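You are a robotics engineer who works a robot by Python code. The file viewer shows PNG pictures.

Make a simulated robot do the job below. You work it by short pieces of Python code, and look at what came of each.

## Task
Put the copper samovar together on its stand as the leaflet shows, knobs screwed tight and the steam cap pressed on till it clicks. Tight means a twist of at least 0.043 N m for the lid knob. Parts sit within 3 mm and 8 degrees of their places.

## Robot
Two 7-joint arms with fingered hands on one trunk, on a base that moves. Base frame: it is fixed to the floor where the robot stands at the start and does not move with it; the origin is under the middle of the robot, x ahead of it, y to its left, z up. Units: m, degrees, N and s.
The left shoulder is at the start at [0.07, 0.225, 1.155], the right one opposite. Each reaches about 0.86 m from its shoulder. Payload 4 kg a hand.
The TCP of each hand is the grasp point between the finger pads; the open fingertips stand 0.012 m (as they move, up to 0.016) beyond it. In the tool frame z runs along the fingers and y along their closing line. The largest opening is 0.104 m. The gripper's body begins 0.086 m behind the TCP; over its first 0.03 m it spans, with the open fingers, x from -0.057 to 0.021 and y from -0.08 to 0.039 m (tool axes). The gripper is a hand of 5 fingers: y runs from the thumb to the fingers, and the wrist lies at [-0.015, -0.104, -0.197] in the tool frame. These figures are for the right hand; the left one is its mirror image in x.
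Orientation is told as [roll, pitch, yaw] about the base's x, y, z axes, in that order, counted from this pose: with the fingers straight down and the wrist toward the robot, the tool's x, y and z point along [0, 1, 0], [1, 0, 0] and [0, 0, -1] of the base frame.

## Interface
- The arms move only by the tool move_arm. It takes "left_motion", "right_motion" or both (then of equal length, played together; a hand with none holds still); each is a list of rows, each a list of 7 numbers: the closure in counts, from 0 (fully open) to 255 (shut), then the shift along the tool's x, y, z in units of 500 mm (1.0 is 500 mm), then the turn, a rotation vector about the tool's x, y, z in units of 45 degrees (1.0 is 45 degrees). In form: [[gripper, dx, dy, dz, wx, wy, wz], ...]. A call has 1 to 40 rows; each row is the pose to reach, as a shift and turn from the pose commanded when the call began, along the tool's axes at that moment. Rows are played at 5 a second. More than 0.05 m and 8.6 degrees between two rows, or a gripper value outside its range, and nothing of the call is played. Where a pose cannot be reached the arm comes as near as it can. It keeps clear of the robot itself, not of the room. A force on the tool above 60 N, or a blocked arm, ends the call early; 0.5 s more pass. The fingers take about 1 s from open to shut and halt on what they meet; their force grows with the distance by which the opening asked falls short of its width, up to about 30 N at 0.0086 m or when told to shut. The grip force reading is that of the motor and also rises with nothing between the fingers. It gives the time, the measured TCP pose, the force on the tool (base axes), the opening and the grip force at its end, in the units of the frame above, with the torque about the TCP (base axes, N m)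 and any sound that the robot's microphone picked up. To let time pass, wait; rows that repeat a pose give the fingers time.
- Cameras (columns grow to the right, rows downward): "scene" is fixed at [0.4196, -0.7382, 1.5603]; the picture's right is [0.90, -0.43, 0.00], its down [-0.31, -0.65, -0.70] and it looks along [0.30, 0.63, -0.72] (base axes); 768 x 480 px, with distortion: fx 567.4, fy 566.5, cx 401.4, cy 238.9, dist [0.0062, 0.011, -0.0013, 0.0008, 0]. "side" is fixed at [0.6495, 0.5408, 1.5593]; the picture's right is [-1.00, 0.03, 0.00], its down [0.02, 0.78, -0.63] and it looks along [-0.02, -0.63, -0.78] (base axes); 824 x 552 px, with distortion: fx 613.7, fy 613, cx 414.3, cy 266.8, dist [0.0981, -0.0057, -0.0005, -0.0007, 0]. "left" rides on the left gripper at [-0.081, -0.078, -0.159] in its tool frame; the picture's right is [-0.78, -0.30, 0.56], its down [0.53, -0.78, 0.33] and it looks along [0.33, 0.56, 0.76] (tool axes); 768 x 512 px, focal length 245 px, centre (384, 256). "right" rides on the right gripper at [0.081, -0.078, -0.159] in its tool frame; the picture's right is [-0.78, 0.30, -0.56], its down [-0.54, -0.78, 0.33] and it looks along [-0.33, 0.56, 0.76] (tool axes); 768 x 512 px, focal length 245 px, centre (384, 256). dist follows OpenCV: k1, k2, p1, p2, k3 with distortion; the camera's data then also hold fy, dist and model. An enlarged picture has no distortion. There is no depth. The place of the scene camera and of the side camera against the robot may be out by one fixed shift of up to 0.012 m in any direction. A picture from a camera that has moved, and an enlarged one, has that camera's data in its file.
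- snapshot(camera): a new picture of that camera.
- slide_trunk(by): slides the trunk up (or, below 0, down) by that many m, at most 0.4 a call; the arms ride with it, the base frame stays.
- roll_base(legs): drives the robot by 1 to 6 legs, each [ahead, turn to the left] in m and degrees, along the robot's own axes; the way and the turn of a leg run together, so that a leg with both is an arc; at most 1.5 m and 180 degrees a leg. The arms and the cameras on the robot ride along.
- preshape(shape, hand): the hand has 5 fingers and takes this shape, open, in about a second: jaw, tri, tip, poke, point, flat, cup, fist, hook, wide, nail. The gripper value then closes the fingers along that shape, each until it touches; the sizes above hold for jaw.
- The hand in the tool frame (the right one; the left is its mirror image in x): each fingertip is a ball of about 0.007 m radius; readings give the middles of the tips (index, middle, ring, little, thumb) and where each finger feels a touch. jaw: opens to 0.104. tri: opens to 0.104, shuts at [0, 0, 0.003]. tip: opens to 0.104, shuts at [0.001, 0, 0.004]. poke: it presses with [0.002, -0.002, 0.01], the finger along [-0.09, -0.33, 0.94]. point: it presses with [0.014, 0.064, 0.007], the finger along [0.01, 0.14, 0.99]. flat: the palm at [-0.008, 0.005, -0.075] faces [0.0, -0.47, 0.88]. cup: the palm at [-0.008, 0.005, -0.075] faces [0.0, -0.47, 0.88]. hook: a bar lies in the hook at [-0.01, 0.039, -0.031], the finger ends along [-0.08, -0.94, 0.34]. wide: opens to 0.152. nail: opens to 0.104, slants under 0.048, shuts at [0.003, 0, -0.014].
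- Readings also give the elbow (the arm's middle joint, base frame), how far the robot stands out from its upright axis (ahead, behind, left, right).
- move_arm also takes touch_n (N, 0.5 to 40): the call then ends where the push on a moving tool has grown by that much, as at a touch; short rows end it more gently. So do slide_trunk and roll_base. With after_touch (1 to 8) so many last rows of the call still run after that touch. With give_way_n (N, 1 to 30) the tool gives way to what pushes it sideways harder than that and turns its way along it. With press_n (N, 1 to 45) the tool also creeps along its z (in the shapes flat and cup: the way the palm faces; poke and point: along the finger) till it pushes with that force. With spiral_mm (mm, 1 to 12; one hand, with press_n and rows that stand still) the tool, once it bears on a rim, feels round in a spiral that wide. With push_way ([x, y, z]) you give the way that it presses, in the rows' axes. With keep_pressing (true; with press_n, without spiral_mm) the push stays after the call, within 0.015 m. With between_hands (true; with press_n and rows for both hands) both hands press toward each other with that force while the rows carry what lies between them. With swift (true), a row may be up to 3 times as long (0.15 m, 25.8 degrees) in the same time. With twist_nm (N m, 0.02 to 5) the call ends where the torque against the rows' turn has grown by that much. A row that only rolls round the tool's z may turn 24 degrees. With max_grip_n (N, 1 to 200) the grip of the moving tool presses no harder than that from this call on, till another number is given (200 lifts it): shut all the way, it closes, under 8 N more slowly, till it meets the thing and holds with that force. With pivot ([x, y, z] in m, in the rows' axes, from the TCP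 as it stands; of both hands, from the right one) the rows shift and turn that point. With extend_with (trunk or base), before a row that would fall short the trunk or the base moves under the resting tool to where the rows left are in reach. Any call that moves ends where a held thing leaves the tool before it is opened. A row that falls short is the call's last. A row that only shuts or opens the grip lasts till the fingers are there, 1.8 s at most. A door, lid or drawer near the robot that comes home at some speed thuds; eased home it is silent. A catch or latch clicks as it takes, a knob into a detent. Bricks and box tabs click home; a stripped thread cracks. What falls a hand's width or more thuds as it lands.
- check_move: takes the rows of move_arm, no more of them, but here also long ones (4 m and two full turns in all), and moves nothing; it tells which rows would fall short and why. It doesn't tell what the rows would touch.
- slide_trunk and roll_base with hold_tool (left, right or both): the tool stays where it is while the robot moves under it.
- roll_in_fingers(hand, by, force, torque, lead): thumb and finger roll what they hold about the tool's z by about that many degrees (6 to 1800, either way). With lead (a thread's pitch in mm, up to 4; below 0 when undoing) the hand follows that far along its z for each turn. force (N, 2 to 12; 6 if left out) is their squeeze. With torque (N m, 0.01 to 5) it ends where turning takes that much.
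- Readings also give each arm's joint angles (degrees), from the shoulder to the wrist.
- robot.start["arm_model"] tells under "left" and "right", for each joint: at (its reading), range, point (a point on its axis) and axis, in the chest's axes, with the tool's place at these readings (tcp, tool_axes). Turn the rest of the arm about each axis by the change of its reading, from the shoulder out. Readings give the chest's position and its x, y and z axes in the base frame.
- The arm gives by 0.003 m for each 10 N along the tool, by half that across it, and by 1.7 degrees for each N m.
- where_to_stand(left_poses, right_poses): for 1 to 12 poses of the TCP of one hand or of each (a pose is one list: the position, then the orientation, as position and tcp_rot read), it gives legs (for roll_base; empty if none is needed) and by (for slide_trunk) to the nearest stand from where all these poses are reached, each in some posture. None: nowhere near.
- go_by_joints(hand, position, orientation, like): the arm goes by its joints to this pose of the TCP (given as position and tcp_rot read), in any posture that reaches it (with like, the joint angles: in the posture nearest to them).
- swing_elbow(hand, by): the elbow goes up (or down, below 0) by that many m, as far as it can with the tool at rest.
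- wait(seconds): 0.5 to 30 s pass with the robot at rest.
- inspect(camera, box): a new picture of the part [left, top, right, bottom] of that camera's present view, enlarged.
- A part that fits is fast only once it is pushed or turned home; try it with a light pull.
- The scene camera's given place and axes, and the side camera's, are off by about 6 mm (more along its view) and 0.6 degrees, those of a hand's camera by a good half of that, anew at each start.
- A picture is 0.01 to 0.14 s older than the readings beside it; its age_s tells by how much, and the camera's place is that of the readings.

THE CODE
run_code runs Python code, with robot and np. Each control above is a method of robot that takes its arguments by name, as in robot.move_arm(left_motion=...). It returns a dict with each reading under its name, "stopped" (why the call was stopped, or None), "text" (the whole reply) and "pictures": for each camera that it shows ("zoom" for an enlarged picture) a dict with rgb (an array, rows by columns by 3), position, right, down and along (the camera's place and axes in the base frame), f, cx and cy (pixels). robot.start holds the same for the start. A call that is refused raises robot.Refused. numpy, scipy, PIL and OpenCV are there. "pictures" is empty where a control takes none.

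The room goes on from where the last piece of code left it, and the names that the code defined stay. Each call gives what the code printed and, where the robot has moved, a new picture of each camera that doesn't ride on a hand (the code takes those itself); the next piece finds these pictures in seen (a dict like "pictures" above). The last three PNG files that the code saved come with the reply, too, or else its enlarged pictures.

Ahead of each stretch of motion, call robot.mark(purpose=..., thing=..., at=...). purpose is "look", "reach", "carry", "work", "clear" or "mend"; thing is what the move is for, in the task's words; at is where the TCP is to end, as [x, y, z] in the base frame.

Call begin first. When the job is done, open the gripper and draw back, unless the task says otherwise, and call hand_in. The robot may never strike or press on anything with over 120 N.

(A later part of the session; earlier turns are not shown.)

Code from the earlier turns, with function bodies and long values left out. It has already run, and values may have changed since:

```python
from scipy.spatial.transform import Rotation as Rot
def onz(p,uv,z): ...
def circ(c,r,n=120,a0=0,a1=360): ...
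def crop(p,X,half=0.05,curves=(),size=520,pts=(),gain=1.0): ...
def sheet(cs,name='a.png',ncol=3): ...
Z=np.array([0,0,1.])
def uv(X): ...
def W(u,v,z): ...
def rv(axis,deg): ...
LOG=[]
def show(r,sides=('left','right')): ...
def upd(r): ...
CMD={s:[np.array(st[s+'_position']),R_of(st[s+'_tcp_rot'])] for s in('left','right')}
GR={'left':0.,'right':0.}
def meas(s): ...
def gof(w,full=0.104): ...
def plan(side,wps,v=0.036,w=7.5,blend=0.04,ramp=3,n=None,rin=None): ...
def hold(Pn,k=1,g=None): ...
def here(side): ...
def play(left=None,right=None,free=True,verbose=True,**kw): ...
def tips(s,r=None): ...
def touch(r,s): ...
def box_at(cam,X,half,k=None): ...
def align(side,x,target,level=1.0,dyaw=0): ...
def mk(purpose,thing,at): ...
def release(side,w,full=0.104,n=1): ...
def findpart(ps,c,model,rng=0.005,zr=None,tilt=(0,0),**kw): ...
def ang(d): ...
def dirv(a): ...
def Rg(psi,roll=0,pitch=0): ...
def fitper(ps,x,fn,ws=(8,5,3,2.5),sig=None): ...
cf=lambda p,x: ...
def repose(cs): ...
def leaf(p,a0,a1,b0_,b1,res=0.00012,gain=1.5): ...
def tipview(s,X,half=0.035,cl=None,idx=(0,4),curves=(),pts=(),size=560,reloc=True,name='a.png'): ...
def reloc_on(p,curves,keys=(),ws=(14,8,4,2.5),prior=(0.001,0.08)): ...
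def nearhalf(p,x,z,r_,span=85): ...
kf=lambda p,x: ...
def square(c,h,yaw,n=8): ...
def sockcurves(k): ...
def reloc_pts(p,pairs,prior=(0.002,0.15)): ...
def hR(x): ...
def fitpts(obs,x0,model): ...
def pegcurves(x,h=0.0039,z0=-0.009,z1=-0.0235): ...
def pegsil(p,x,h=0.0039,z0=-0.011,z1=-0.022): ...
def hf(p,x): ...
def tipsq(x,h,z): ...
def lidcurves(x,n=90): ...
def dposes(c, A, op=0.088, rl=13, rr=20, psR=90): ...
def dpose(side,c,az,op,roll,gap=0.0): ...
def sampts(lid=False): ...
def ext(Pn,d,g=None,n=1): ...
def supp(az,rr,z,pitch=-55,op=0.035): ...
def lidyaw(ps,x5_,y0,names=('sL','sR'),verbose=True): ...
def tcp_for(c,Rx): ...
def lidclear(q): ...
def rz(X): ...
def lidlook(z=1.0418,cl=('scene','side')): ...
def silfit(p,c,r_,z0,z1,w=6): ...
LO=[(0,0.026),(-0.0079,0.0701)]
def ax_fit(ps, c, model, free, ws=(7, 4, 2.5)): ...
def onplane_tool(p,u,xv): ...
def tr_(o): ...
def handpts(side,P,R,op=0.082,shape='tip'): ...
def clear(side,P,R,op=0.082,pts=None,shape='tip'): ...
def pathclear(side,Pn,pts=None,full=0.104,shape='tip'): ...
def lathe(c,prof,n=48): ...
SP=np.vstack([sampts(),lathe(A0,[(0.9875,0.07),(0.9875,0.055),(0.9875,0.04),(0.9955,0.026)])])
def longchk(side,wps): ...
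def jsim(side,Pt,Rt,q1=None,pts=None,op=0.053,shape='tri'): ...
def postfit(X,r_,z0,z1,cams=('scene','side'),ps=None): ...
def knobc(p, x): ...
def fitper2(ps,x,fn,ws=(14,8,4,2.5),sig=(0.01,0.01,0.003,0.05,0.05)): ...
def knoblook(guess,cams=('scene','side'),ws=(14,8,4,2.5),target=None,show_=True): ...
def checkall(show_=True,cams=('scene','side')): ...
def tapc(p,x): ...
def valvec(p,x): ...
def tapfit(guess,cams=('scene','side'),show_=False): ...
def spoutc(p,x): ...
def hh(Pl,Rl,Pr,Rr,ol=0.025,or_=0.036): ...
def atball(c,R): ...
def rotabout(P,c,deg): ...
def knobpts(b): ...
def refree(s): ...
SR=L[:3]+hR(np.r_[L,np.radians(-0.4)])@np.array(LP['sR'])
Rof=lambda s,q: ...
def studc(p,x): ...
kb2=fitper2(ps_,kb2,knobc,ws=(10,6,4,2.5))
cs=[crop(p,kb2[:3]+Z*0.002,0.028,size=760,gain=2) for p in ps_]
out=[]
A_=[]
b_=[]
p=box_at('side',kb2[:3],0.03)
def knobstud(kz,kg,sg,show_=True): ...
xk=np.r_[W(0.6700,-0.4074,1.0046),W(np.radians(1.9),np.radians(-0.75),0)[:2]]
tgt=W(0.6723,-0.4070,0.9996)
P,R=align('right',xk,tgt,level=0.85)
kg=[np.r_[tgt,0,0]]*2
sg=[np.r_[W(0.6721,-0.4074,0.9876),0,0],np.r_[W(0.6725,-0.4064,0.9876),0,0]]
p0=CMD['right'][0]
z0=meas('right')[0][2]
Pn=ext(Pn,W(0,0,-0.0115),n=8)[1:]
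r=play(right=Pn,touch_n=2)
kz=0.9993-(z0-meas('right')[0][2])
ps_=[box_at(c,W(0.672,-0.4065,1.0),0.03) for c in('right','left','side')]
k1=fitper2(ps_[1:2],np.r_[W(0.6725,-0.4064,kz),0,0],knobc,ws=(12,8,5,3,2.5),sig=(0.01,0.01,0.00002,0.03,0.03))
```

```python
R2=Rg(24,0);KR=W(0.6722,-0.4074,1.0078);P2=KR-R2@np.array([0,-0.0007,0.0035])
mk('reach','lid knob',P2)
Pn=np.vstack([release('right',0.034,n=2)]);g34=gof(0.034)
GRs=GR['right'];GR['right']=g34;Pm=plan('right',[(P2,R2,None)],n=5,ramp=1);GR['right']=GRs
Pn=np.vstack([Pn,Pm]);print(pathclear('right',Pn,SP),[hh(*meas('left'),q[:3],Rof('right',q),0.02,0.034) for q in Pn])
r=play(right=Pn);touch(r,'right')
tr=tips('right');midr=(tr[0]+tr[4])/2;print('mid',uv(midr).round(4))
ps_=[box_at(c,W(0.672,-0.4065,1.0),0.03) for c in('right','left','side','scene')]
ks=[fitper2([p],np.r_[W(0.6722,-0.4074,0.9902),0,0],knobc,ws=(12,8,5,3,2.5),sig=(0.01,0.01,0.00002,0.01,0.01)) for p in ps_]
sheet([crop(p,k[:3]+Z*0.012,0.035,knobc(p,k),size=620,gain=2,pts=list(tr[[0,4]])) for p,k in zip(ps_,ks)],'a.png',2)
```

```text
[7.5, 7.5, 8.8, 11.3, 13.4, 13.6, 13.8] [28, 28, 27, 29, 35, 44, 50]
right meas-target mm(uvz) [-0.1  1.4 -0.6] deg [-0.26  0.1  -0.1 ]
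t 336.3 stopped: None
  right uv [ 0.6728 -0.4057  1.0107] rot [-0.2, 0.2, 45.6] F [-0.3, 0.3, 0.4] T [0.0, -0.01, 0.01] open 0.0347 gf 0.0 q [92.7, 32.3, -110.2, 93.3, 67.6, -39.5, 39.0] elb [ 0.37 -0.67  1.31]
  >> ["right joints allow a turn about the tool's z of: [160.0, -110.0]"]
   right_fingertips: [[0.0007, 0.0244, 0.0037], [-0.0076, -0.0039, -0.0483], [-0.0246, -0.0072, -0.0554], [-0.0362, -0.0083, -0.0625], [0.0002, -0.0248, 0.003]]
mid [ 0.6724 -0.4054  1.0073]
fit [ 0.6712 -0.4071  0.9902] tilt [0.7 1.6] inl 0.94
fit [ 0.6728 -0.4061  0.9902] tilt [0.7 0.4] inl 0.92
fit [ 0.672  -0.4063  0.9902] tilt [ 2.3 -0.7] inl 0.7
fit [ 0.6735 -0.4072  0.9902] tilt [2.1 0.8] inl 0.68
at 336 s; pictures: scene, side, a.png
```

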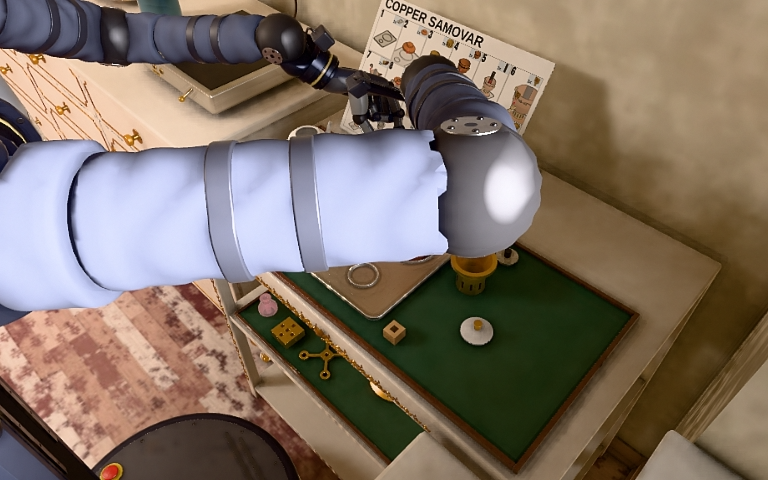

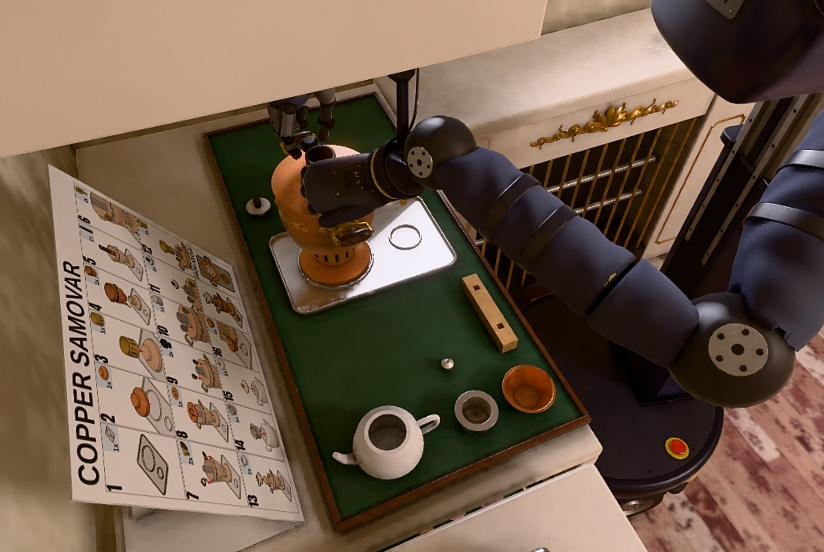

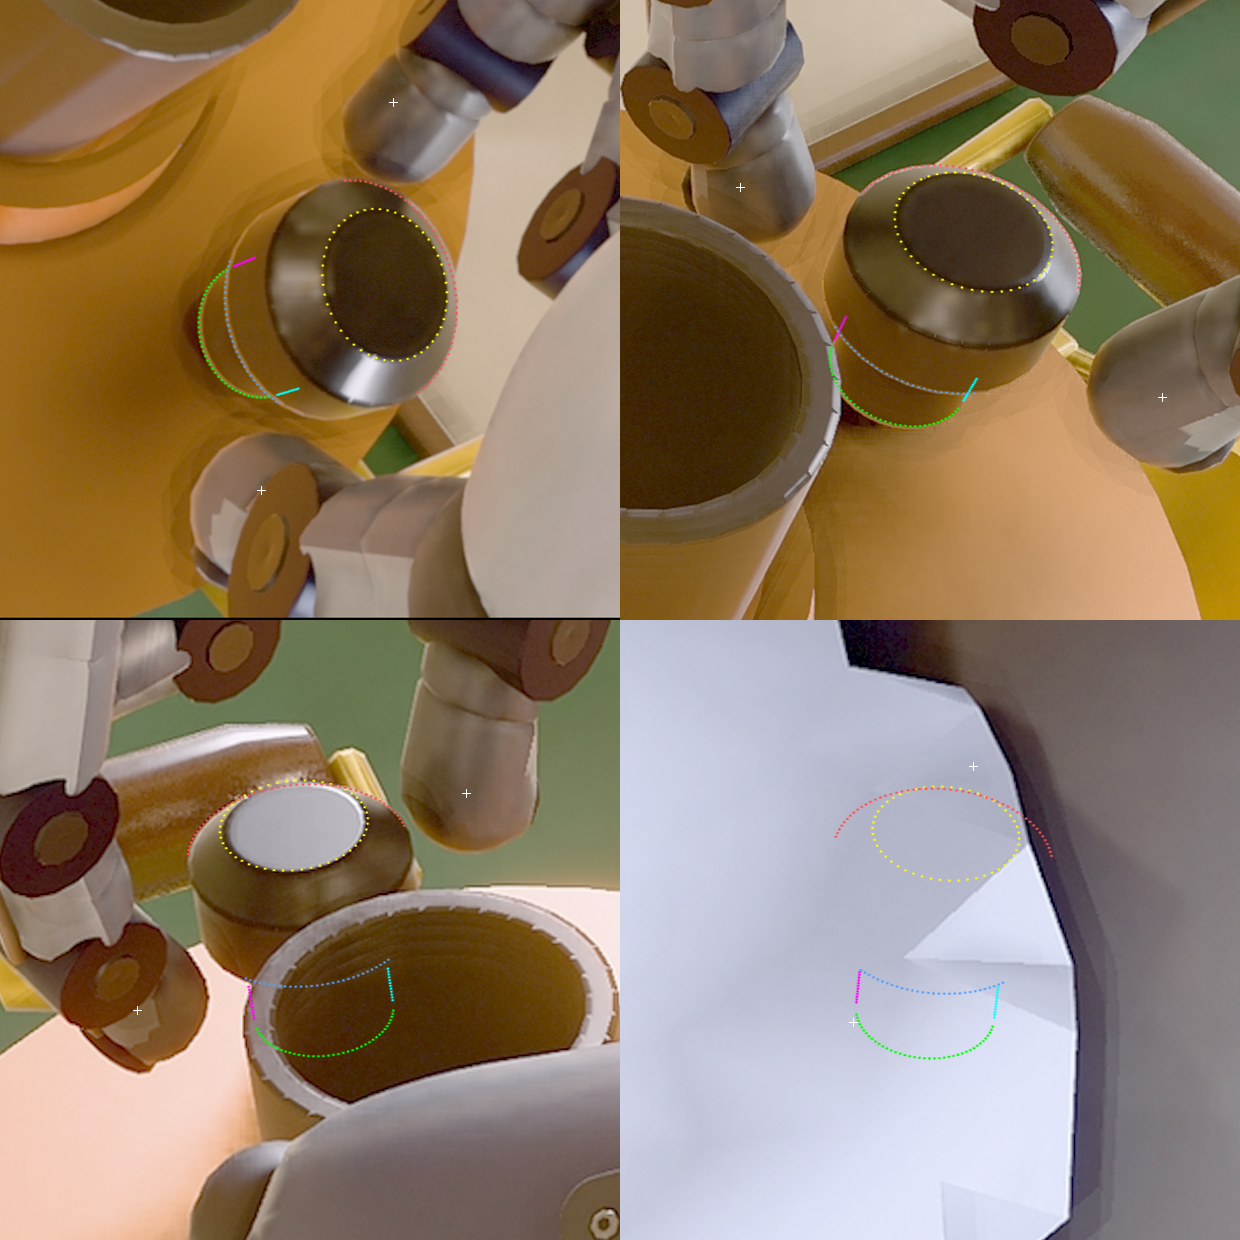

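```python
Pn=ext(here('right'),W(-0.0003,-0.0018,0.0003),n=2)[1:]
mk('work','lid knob',Pn[-1][:3])
r=play(right=Pn)
tr=tips('right');print('mid',uv((tr[0]+tr[4])/2).round(4))
r=upd(robot.roll_in_fingers(hand='right',by=680,force=7,torque=0.055,lead=1.2))
print(r['text'])
CMD['right']=list(meas('right'));GR['right']=gof(r['right_opening'])
tr=tips('right');print('mid',uv((tr[0]+tr[4])/2).round(4))
def kview(g,kz,cams=('right','left','side')):
    ps_=[box_at(c,g+Z*0.01,0.03) for c in cams];tr=tips('right')
    ks=[fitper2([p],np.r_[g[:2],kz,0,0],knobc,ws=(12,8,5,3,2.5),sig=(0.01,0.01,0.00002,0.01,0.01)) for p in ps_]
    sheet([crop(p,k[:3]+Z*0.012,0.035,knobc(p,k),size=620,gain=2,pts=list(tr[[0,4]])) for p,k in zip(ps_,ks)],'a.png',3);return ks
ks=kview(W(0.672,-0.4068,0.988),0.9882)
```

```text
right meas-target mm(uvz) [-1.7 -0.6  0.1] deg [-0.26  0.03 -0.06]
t 337.0 stopped: None
  right uv [ 0.6708 -0.409   1.0115] rot [-0.3, 0.2, 45.6] F [-0.8, -0.5, -0.5] T [0.0, 0.0, 0.03] open 0.0347 gf 0.1 q [92.8, 32.6, -110.2, 93.5, 67.7, -39.6, 38.7] elb [ 0.37 -0.67  1.31]
  >> ["right joints allow a turn about the tool's z of: [160.0, -110.0]"]
mid [ 0.6704 -0.4087  1.0081]
t: 371.8
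left_position: [0.7362, -0.0357, 1.0083]
left_tcp_rot: [-35.3, -0.2, 10.5]
left_force: [0.9, -0.1, -0.4]
left_mean force: [-0.05, 0.03, 0.16]
left_torque: [0.02, 0.01, -0.07]
left_opening: 0.0176
left_gripper_force: 8.9
left_shape: tip
left_fingertips: [[-0.0006, 0.0167, 0.0042], [0.0084, -0.0042, -0.059], [0.0247, -0.0049, -0.0645], [0.0367, -0.0061, -0.0704], [-0.001, -0.0175, 0.0021]]
left_touch: [[0.0008, 0.0124, 0.0043], -, -, -, [-0.001, -0.013, 0.0033]]
left_joint angles: [46.5, 34.6, -58.2, 102.9, 39.5, -53.4, 72.0]
left_elbow: [0.3838, 0.274, 1.1184]
right_position: [0.7764, -0.1309, 1.0085]
right_tcp_rot: [-0.3, 0.2, 45.6]
right_force: [0.5, -0.6, -0.4]
right_mean force: [0.38, 0.24, 0.22]
right_torque: [0.01, 0.0, 0.03]
right_opening: 0.0278
right_gripper_force: 0.1
right_shape: tip
right_fingertips: [[0.0074, 0.0193, 0.0042], [-0.0078, -0.0033, -0.0485], [-0.0254, -0.0059, -0.0569], [-0.0373, -0.0075, -0.0637], [-0.0069, -0.0209, 0.0026]]
right_joint angles: [92.5, 32.5, -110.2, 93.3, 67.4, -39.4, 38.8]
right_elbow: [0.5951, -0.4853, 1.3095]
trunk travel left (down, up): [-0.798, 0.142]
robot x, y, heading: [0.1753, -0.1679, 10.4]
stands out: [0.653, 0.27, 0.476, 0.463]
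chest position: [0.1756, -0.1678, 1.3018]
chest axes: [[0.9843, 0.1764, -0.0001], [-0.1764, 0.9843, 0.0001], [0.0002, 0.0, 1.0]]
fingers rolled: 679.0
strokes: 16
mid [ 0.6721 -0.4088  1.0051]
fit [ 0.6707 -0.4066  0.9882] tilt [-0.5  3.9] inl 0.67
fit [ 0.6696 -0.4064  0.9882] tilt [0.6 0.4] inl 0.91
fit [ 0.669  -0.4064  0.9882] tilt [ 2.2 -1.7] inl 0.71
at 372 s; pictures: scene, side, a.png
```

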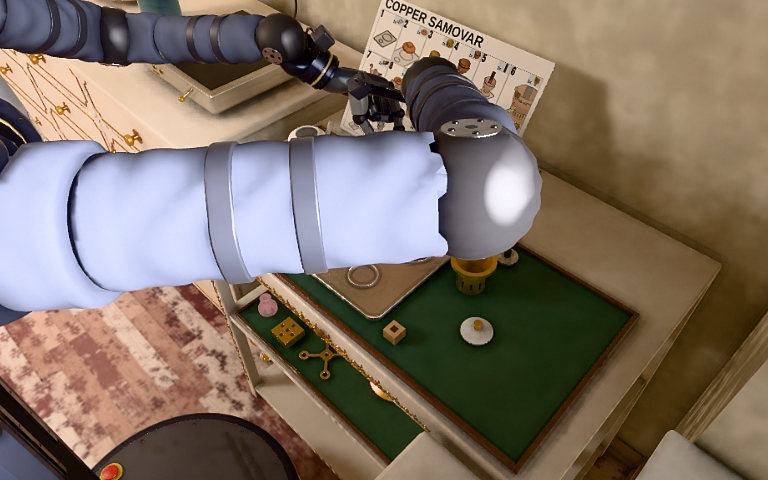

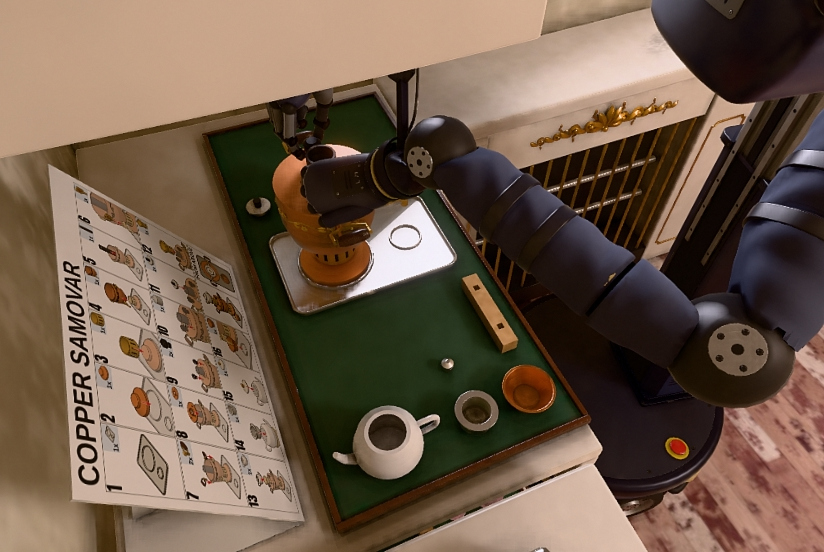

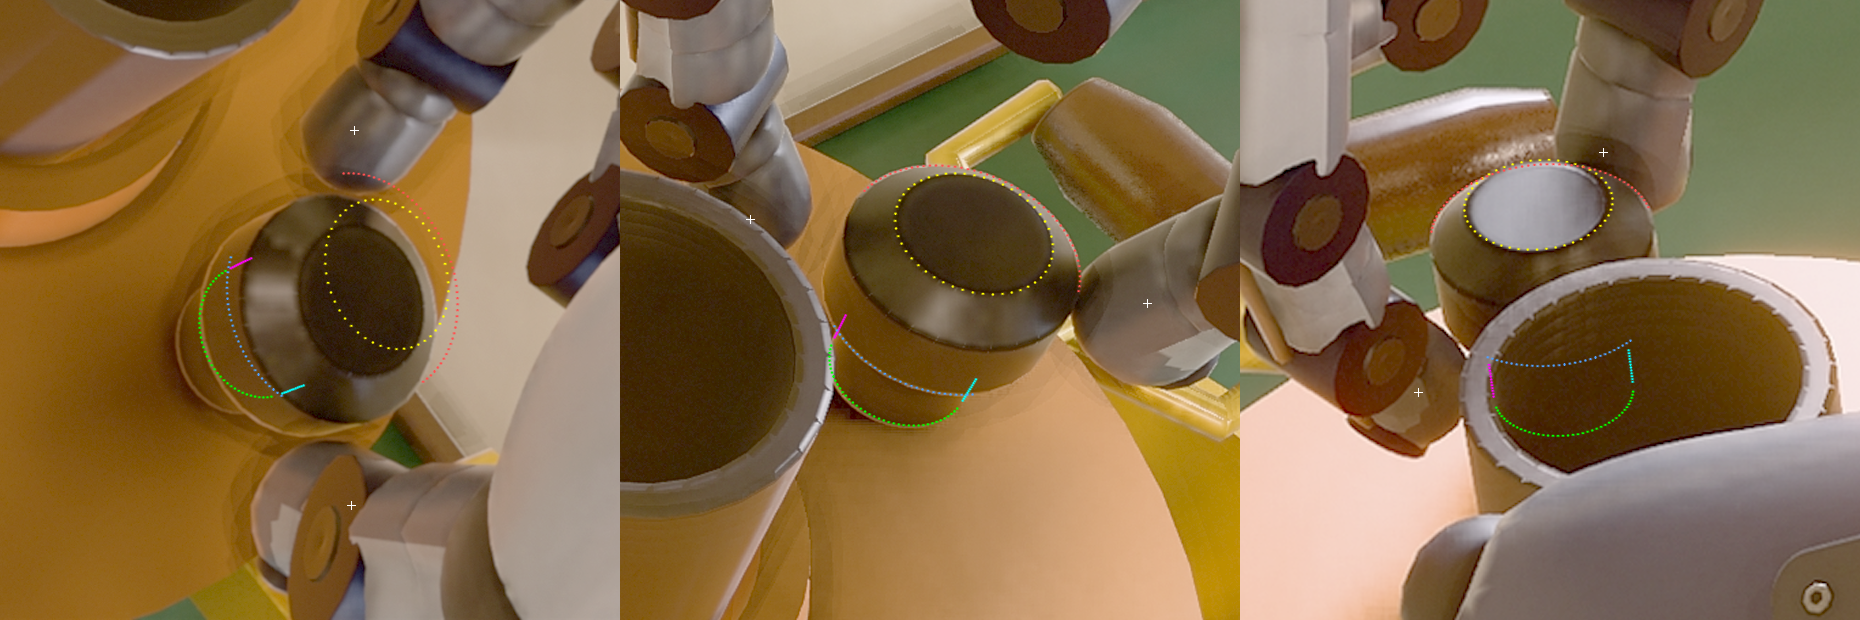

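```python
for l in LOG:
    if 'fingers rolled' in l: print(l['t'],l['fingers rolled'],l['strokes'],l['left_fingertips'][0],l['left_fingertips'][4],l['right_fingertips'][0],l['right_fingertips'][4],l['stopped'])
g=W(0.6693,-0.4064,0.9882)
ps_=[box_at(c,g+Z*0.01,0.03) for c in('right','left','side')]
for p in ps_: fitper2([p],np.r_[g,0,0],knobc,ws=(16,10,6,4,2.5),sig=(0.01,0.01,0.00002,0.002,0.002))
kj=fitper2(ps_[1:],np.r_[g,0,0],knobc,ws=(8,5,3,2.5),sig=(0.01,0.01,0.01,0.002,0.002))
sheet([crop(p,g+Z*0.002,0.014,size=620,gain=2.4) for p in ps_[:2]],'a.png',2)
c=W(0.6697,-0.3567,0.9955);L=findpart([box_at(k,c,0.08) for k in('side','left','right')],c,LO,rng=0.003,zr=0.001,tsig=10)
```

```text
287.0 540.0 14 [-0.0008, 0.0208, 0.0042] [0.0, -0.022, 0.0031] [0.0004, 0.0236, 0.0039] [-0.0001, -0.0263, 0.0031] None
309.8 550.0 10 [-0.0062, 0.0188, 0.0033] [0.0051, -0.0208, 0.0034] [0.0004, 0.0236, 0.0039] [-0.0001, -0.0263, 0.0031] None
371.8 679.0 16 [-0.0006, 0.0167, 0.0042] [-0.001, -0.0175, 0.0021] [0.0074, 0.0193, 0.0042] [-0.0069, -0.0209, 0.0026] None
fit [ 0.6671 -0.4061  0.9882] tilt [0.4 1. ] inl 0.89
fit [ 0.6696 -0.4065  0.9882] tilt [0.1 0.1] inl 0.89
fit [ 0.6688 -0.4067  0.9882] tilt [ 0.1 -0.1] inl 0.72
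fit [ 0.6693 -0.4056  0.9893] tilt [ 0.2 -0. ] inl 0.74
fit uvz [ 0.6688 -0.3573  0.995 ] tilt about u,v deg [-0.19 -0.51] inl 0.61 406
at 372 s; pictures: a.png
```

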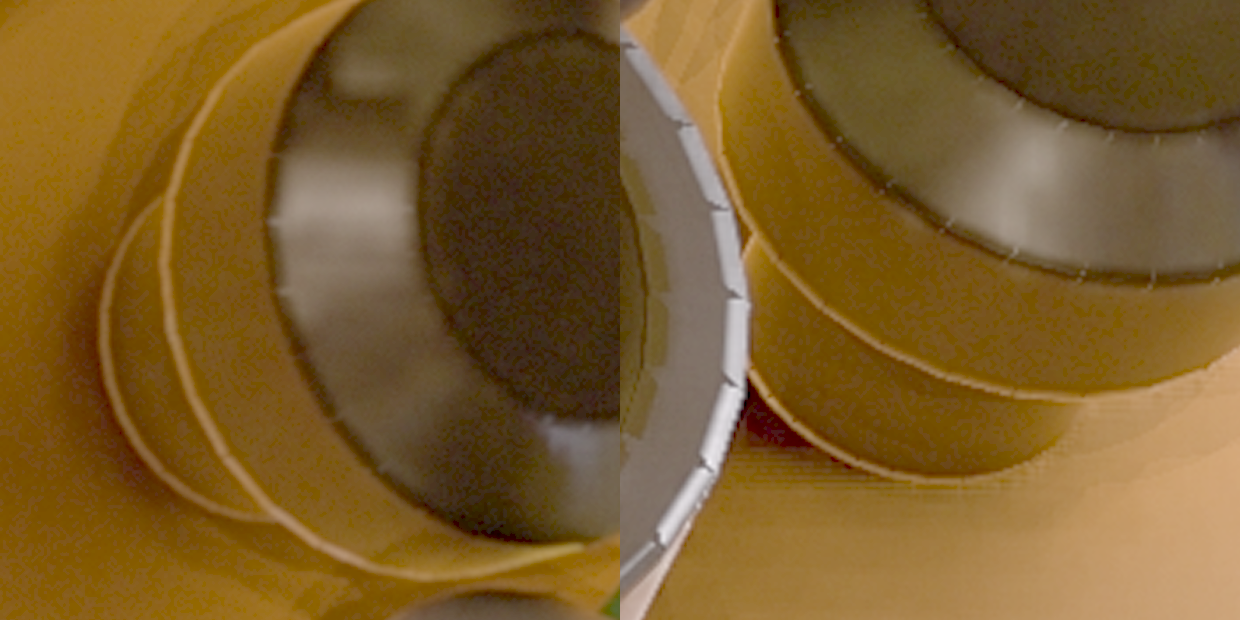

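```python
Pn=ext(here('right'),W(-0.0034,0.0021,0.0002),n=2)[1:]
mk('work','lid knob',Pn[-1][:3])
r=play(right=Pn);touch(r,'right')
tr=tips('right');midr=(tr[0]+tr[4])/2;print('mid',uv(midr).round(4))
ps_=[box_at(c,g+Z*0.01,0.03) for c in('right','left','side')]
ks=[fitper2([p],np.r_[W(0.6685,-0.4064,0.9882),0,0],knobc,ws=(16,10,6,4,2.5),sig=(0.01,0.01,0.00002,0.001,0.001)) for p in ps_]
for k in ks: print('knob in tool xy',(meas('right')[1].T@(k[:3]-midr)*1000).round(1)[:2])
sheet([crop(p,k[:3]+Z*0.012,0.035,knobc(p,k),size=620,gain=2,pts=list(tr[[0,4]])) for p,k in zip(ps_,ks)],'a.png',3)
```

```text
right meas-target mm(uvz) [-0.  -0.2  2.6] deg [0. 0. 0.]
t 372.5 stopped: None
  right uv [ 0.6695 -0.4068  1.0113] rot [-0.3, 0.2, 45.6] F [0.6, -0.7, -0.2] T [-0.01, -0.01, 0.01] open 0.028 gf 0.1 q [92.5, 32.7, -110.2, 94.2, 66.5, -39.7, 40.0] elb [ 0.37 -0.67  1.31]
  >> ["right joints allow a turn about the tool's z of: [170.0, -110.0]"]
   right_fingertips: [[0.0009, 0.0208, 0.0038], [-0.0097, -0.0038, -0.0466], [-0.0246, -0.0065, -0.0562], [-0.0375, -0.0075, -0.0617], [-0.0002, -0.0225, 0.003]]
mid [ 0.6686 -0.4068  1.0079]
fit [ 0.6684 -0.4059  0.9882] tilt [ 0. -0.] inl 0.79
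fit [ 0.6697 -0.4065  0.9882] tilt [0. 0.] inl 0.89
fit [ 0.6688 -0.4068  0.9882] tilt [ 0. -0.] inl 0.74
knob in tool xy [1.  0.2]
knob in tool xy [-0.   1.1]
knob in tool xy [0.1 0.2]
at 372 s; pictures: scene, side, a.png
```

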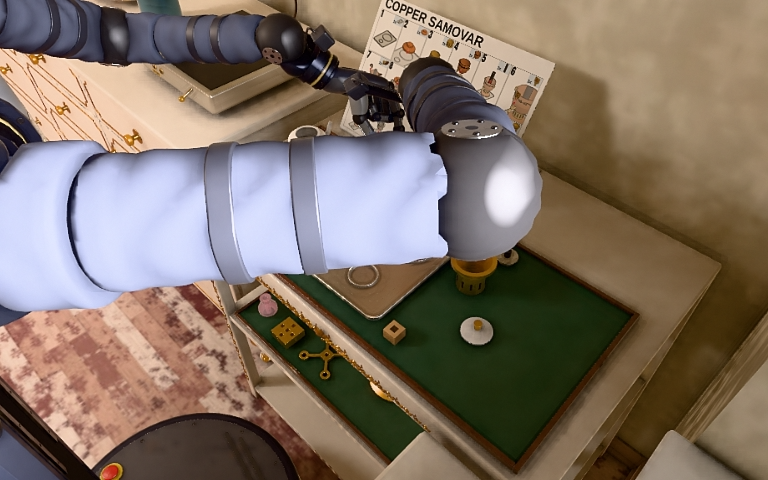

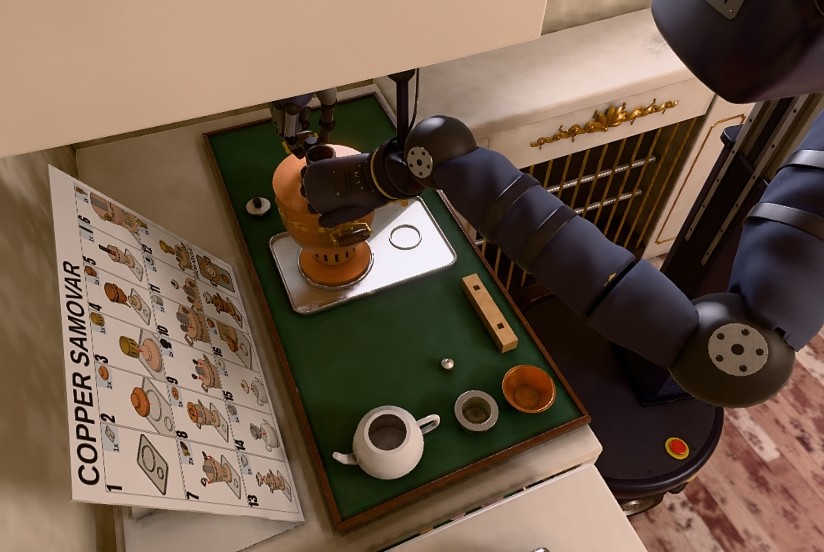

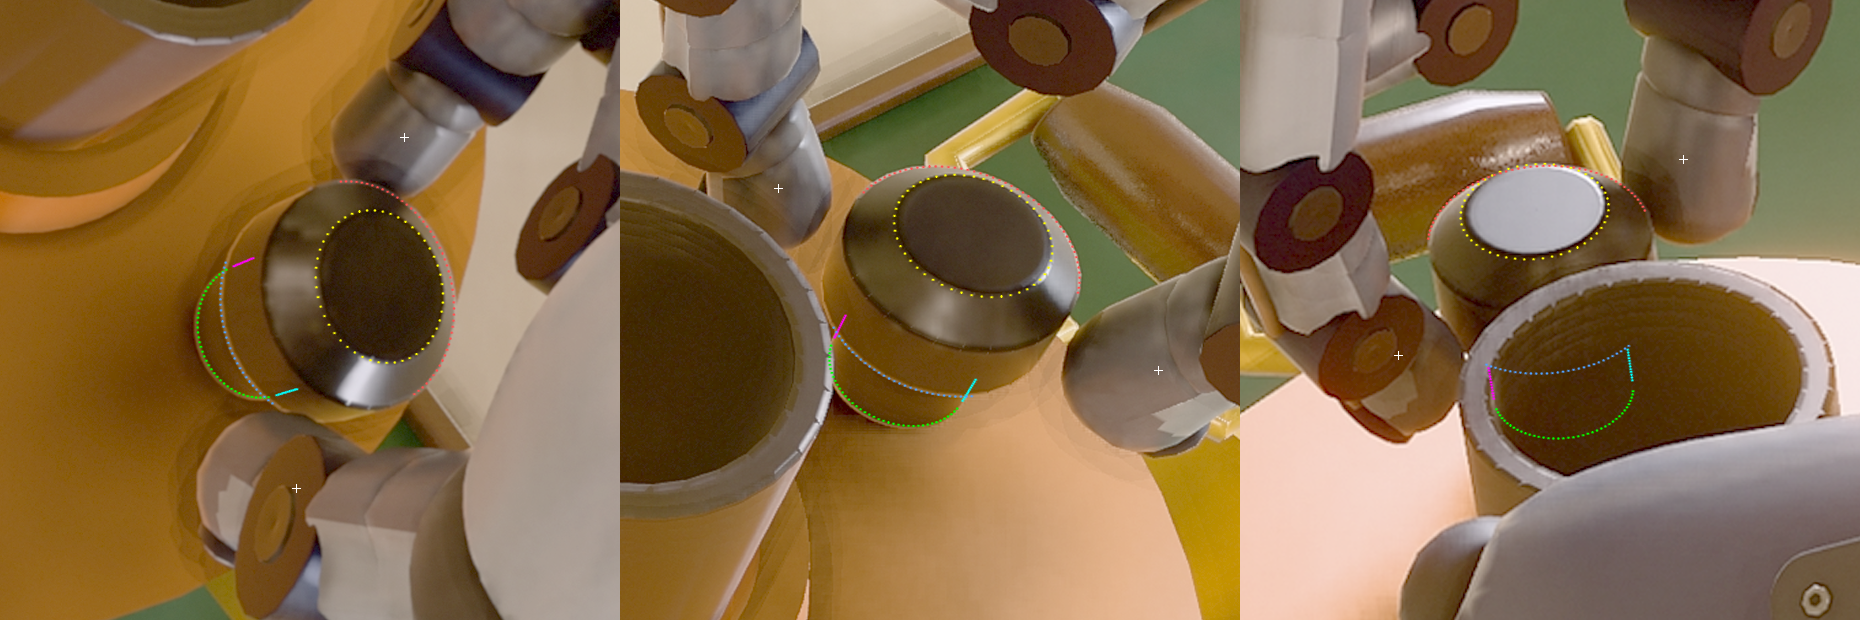

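```python
mk('work','lid knob',meas('right')[0]-Z*0.001)
r=upd(robot.roll_in_fingers(hand='right',by=220,force=7,torque=0.055,lead=1.2))
show(r);print([l for l in r['text'].split('\n') if not l.startswith(('t:','left_','right_','trunk travel','robot x','stands out','chest'))]);touch(r,'right');touch(r,'left')
CMD['right']=list(meas('right'));GR['right']=gof(r['right_opening'])
def kview2(g):
    tr=tips('right');midr=(tr[0]+tr[4])/2;print('mid',uv(midr).round(4))
    ps_=[box_at(c,g+Z*0.01,0.03) for c in('right','left','side')]
    ks=[fitper2([p],np.r_[g,0,0],knobc,ws=(20,12,7,4,2.5),sig=(0.01,0.01,0.00002,0.001,0.001)) for p in ps_]
    for k in ks: print('knob in tool xy',(meas('right')[1].T@(k[:3]-midr)*1000).round(1)[:2])
    sheet([crop(p,k[:3]+Z*0.012,0.035,knobc(p,k),size=620,gain=2,pts=list(tr[[0,4]])) for p,k in zip(ps_,ks)],'a.png',3);return ks
ks=kview2(W(0.669,-0.4065,0.9878))
```

```text
t 383.3 stopped: the twist at the wrist rose to the torque asked for
  left uv [ 0.6707 -0.3053  1.0084] rot [-35.3, -0.2, 10.5] F [0.2, -1.3, 0.8] T [0.0, -0.01, -0.03] open 0.0177 gf 8.6 q [46.5, 34.6, -58.2, 102.9, 39.4, -53.4, 72.0] elb [0.46 0.11 1.12]
  right uv [ 0.6693 -0.4066  1.0111] rot [-0.3, 0.2, 45.6] F [0.5, -0.3, -1.2] T [0.0, 0.03, 0.03] open 0.0285 gf 0.1 q [92.4, 32.7, -110.2, 94.2, 66.5, -39.7, 39.9] elb [ 0.37 -0.67  1.31]
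['fingers rolled: 155.0', 'strokes: 4', 'stopped: the twist at the wrist rose to the torque asked for']
   right_mean force: [-0.14, -0.15, 0.2]
   right_fingertips: [[-0.001, 0.0226, 0.0037], [-0.0088, -0.0038, -0.0509], [-0.0251, -0.0082, -0.0579], [-0.0361, -0.0072, -0.0633], [-0.0002, -0.0225, 0.003]]
   left_mean force: [-0.1, -0.11, 0.32]
   left_fingertips: [[0.0008, 0.0163, 0.0026], [0.0084, -0.0042, -0.059], [0.0247, -0.0049, -0.0645], [0.0367, -0.0061, -0.0704], [-0.001, -0.0175, 0.0021]]
   left_touch: [[0.0004, 0.0127, 0.0041], -, -, -, [-0.0008, -0.0123, 0.0024]]
mid [ 0.6696 -0.4071  1.0078]
fit [ 0.6678 -0.4057  0.9878] tilt [0. 0.] inl 0.86
fit [ 0.6687 -0.4061  0.9878] tilt [-0.  0.] inl 0.87
fit [ 0.6679 -0.4064  0.9878] tilt [ 0. -0.] inl 0.65
knob in tool xy [ 2.1 -1. ]
knob in tool xy [ 1.4 -0.3]
knob in tool xy [ 1.4 -1.2]
at 383 s; pictures: scene, side, a.png
```

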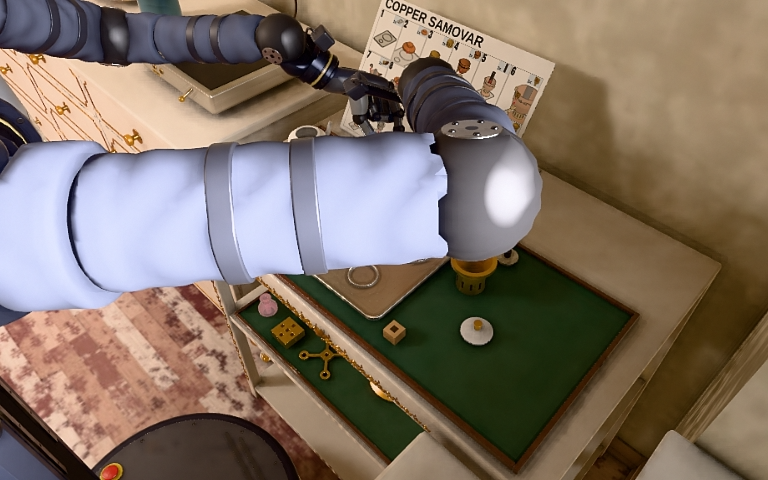

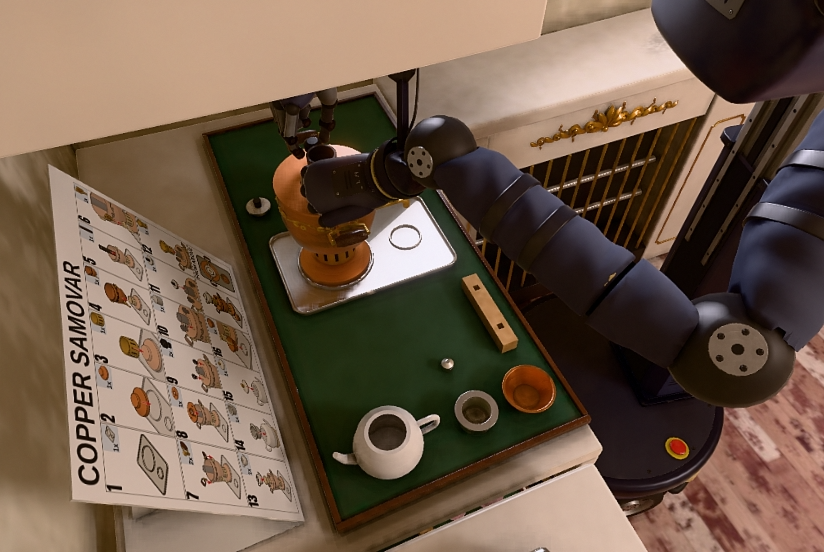

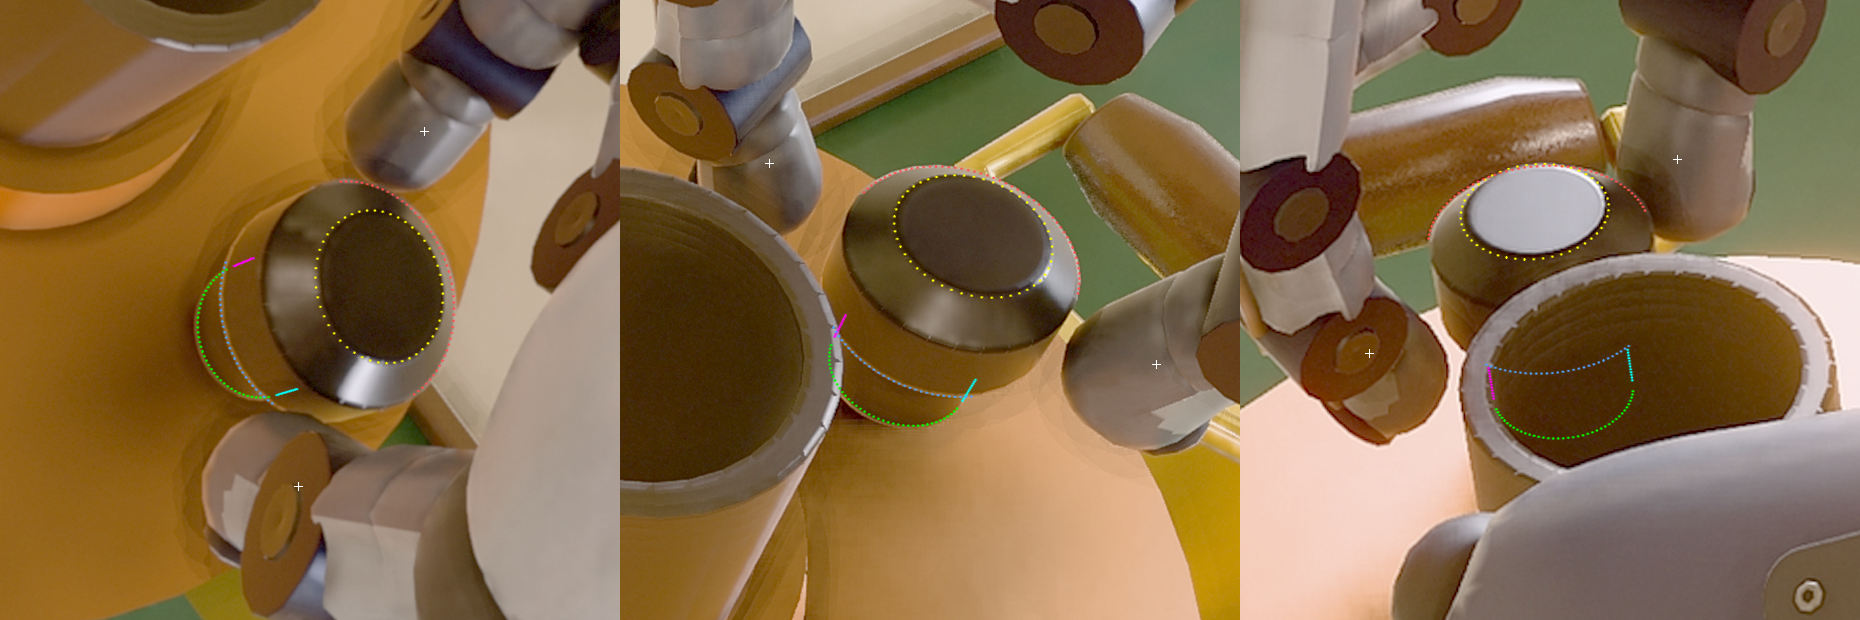

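```python
Pn=ext(here('right'),W(-0.0014,0.0009,-0.0012),n=1)[1:]
mk('work','lid knob',Pn[-1][:3])
r=play(right=hold(Pn,1,255),max_grip_n=9,free=False);touch(r,'right');touch(r,'left')
def twistrows(s,c,deg,n):
    p0,R0_=CMD[s];o=[]
    for a in np.linspace(0,deg,n+1)[1:]:
        Rz=rv(Z,a);o.append(np.r_[c+Rz@(p0-c),Rot.from_matrix(R0_.T@Rz@R0_).as_rotvec(),GR[s]])
    return np.array(o)
def pmid(s): t=tips(s);return (t[0]+t[4])/2
print(uv(pmid('right')).round(4),uv(pmid('left')).round(4))
xv=tapfit(W(0.5725,-0.356,0.9298),cams=('side','left'),show_=True)
```

```text
right meas-target mm(uvz) [-0.6  1.1 -1.6] deg [0. 0. 0.]
t 384.4 stopped: None
  right uv [ 0.6673 -0.4046  1.0083] rot [-0.3, 0.2, 45.6] F [-0.4, 0.3, 0.3] T [0.02, -0.01, -0.01] open 0.0208 gf 8.6 q [92.3, 32.6, -110.2, 94.5, 65.9, -39.8, 40.5] elb [ 0.37 -0.67  1.31]
  >> ["right joints allow a turn about the tool's z of: [170.0, -10.0]"]
   right_fingertips: [[-0.0004, 0.0174, 0.0035], [-0.0081, -0.0037, -0.051], [-0.0251, -0.0082, -0.0579], [-0.036, -0.008, -0.0628], [-0.0001, -0.0185, 0.0033]]
   right_touch: [[-0.0004, 0.0122, 0.0041], -, -, -, [-0.0002, -0.0123, 0.0028]]
   left_fingertips: [[0.0008, 0.0163, 0.0026], [0.0084, -0.0042, -0.059], [0.0247, -0.0049, -0.0645], [0.0367, -0.0061, -0.0704], [-0.001, -0.0175, 0.0021]]
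   left_touch: [[0.0002, 0.0128, 0.0043], -, -, -, [-0.0005, -0.012, 0.0023]]
[ 0.6669 -0.4051  1.0049] [ 0.67   -0.3067  1.0065]
fit [ 0.5716 -0.3582  0.9242] tilt [-0.  -0.2] inl 0.64
at 384 s; pictures: scene, side, b.png
```

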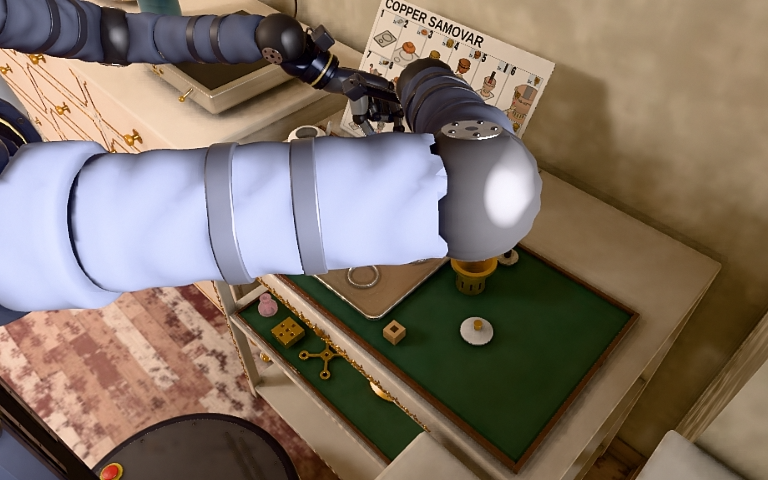

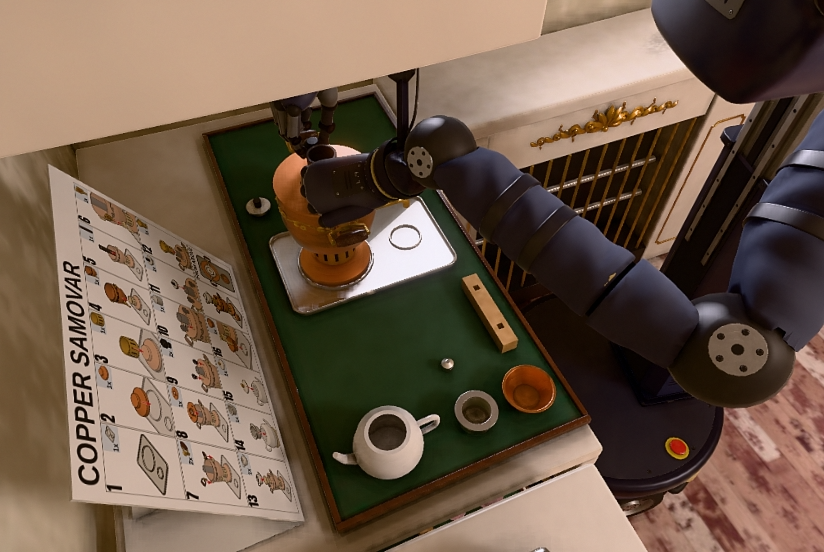

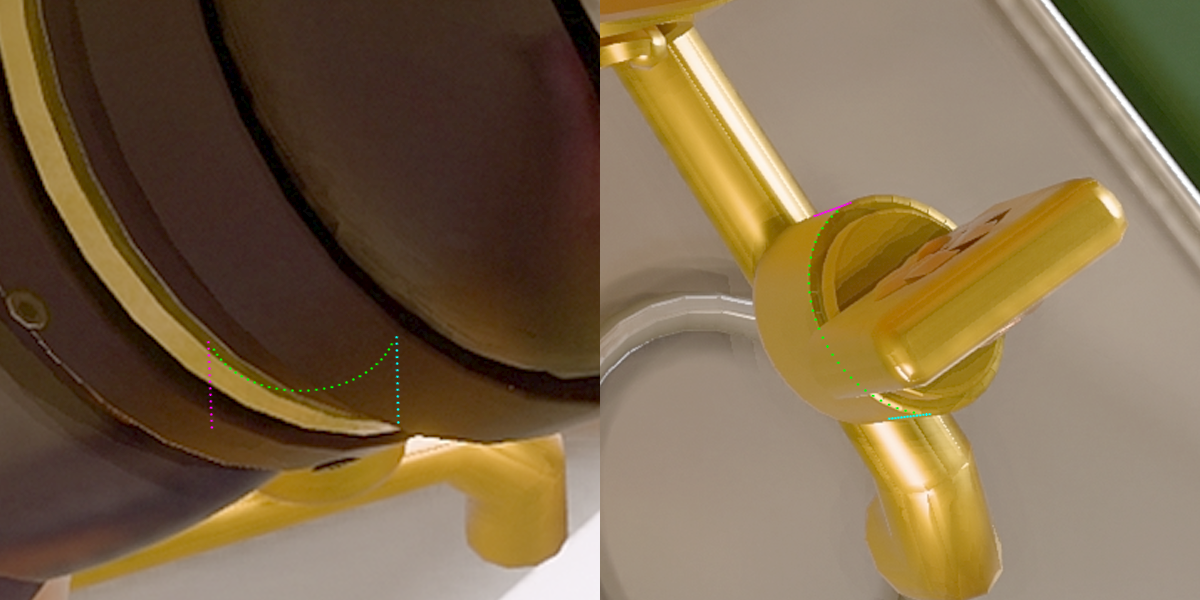

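```python
c=CMD['right'][0]+CMD['right'][1]@np.array([0,0,0.0035])
Pn=twistrows('right',c,-15,12)
mk('work','lid knob',Pn[-1][:3])
R_before=meas('right')[1]
r=play(right=Pn,twist_nm=0.06,free=False);touch(r,'right');touch(r,'left')
print('turned',np.degrees(Rot.from_matrix(meas('right')[1]@R_before.T).as_rotvec()).round(1),'left T',r['left_torque'],r['left_force'])
```

```text
right meas-target mm(uvz) [-0.7  1.3 -1.7] deg [-0.02  0.1   5.8 ]
t 387.0 stopped: stopped in row 9 (right hand): the torque grew by the amount asked; the commanded pose is now the measured one
  right uv [ 0.6672 -0.4043  1.0082] rot [-0.3, 0.3, 36.4] F [-0.4, 1.2, 0.7] T [0.0, 0.0, 0.04] open 0.0194 gf 8.6 q [91.0, 31.7, -109.2, 96.0, 57.7, -45.5, 55.1] elb [ 0.38 -0.67  1.31]
  >> ["right joints allow a turn about the tool's z of: [160.0, -20.0]", 'stopped in row 9 (right hand): the torque grew by the amount asked; the commanded pose is now the measured one']
   right_fingertips: [[0.0007, 0.0169, 0.0041], [-0.008, -0.0032, -0.0577], [-0.0243, -0.0051, -0.0649], [-0.0365, -0.0066, -0.0699], [-0.0005, -0.0172, 0.0029]]
   right_touch: [[-0.0001, 0.0125, 0.004], -, -, -, [-0.001, -0.0119, 0.0028]]
   left_fingertips: [[0.0008, 0.0163, 0.0026], [0.0084, -0.0042, -0.059], [0.0247, -0.0049, -0.0645], [0.0367, -0.0061, -0.0704], [-0.001, -0.0175, 0.0021]]
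   left_touch: [[0.0004, 0.0122, 0.0042], -, -, -, [-0.0009, -0.012, 0.003]]
turned [-0.1  0.1 -9.2] left T [0.02, -0.05, -0.03] [0.9, -1.0, 0.5]
at 387 s; pictures: scene, side
```

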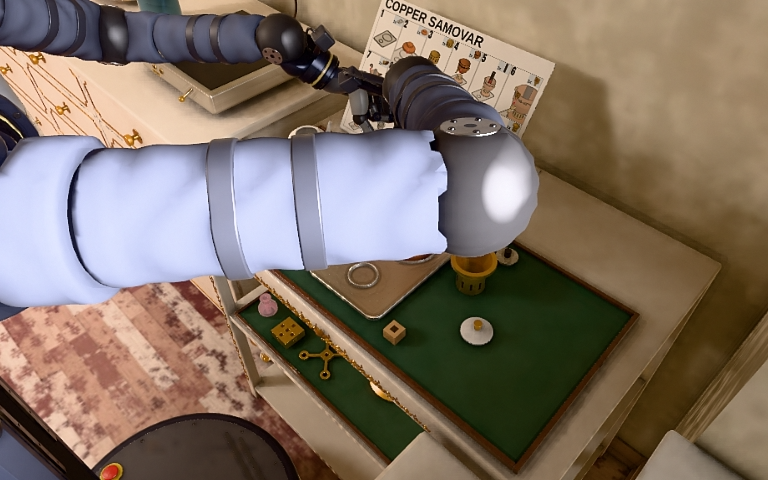

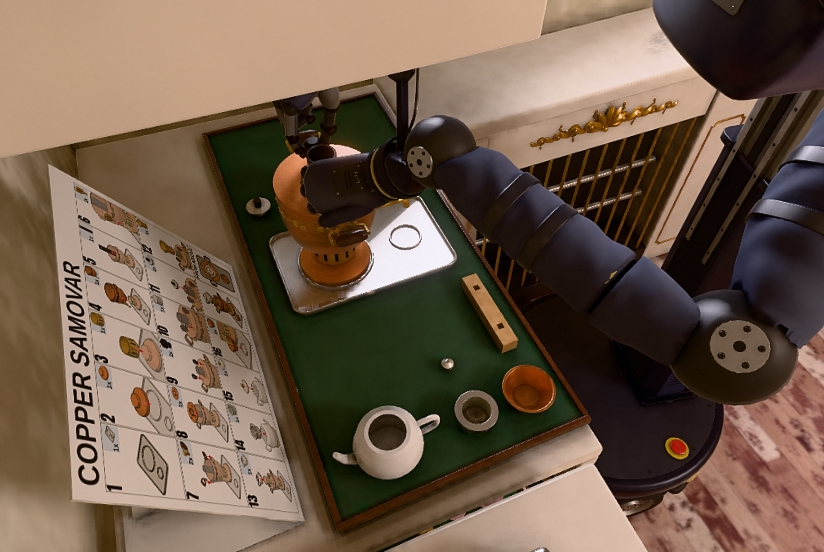

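```python
T=np.array([[l['t']]+list(l['left_torque'])+list(l['left_force'])+[l['right_torque'][2]] for l in LOG if l.get('t',0)>312 and 'left_torque' in l])
np.set_printoptions(linewidth=150,suppress=True);print(T)
Tf=np.array([l['left_torque'][2] for l in LOG if 'left_torque' in l and l['left_gripper_force']<0.5]);print(Tf.mean(),Tf.std(),len(Tf))
print(T[T[:,0]>323,3].mean())
```

```text
[[313.1    0.     0.05   0.01  -0.3   -1.    -0.4    0.02]
 [316.3    0.01  -0.04   0.    -0.2    0.1   -1.    -0.03]
 [319.2    0.03  -0.01  -0.02   0.     0.2    0.2   -0.01]
 [323.5   -0.01   0.01  -0.03   0.3   -0.2    0.    -0.01]
 [326.5   -0.02  -0.03  -0.05  -0.9    0.4    1.    -0.01]
 [330.2    0.01  -0.02  -0.02  -0.5    0.8   -0.8   -0.02]
 [331.2    0.01  -0.04   0.01  -1.2   -1.     0.6    0.01]
 [333.6    0.02   0.     0.     0.1   -0.3   -0.8    0.01]
 [336.3    0.    -0.02  -0.02   0.    -0.1    0.     0.01]
 [337.     0.01   0.02   0.01   0.2    0.1    0.2    0.03]
 [371.8    0.02   0.01  -0.07   0.9   -0.1   -0.4    0.03]
 [372.5    0.    -0.02  -0.07   0.2   -0.2    0.6    0.01]
 [383.3    0.    -0.01  -0.03   0.2   -1.3    0.8    0.03]
 [384.4   -0.01  -0.04  -0.04  -0.7   -0.1   -0.2   -0.01]
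 [387.     0.02  -0.05  -0.03   0.9   -1.     0.5    0.04]]
-0.0025609756097560972 0.020530226116972975 82
-0.028333333333333332
at 387 s; pictures: none, as the robot has not moved
```

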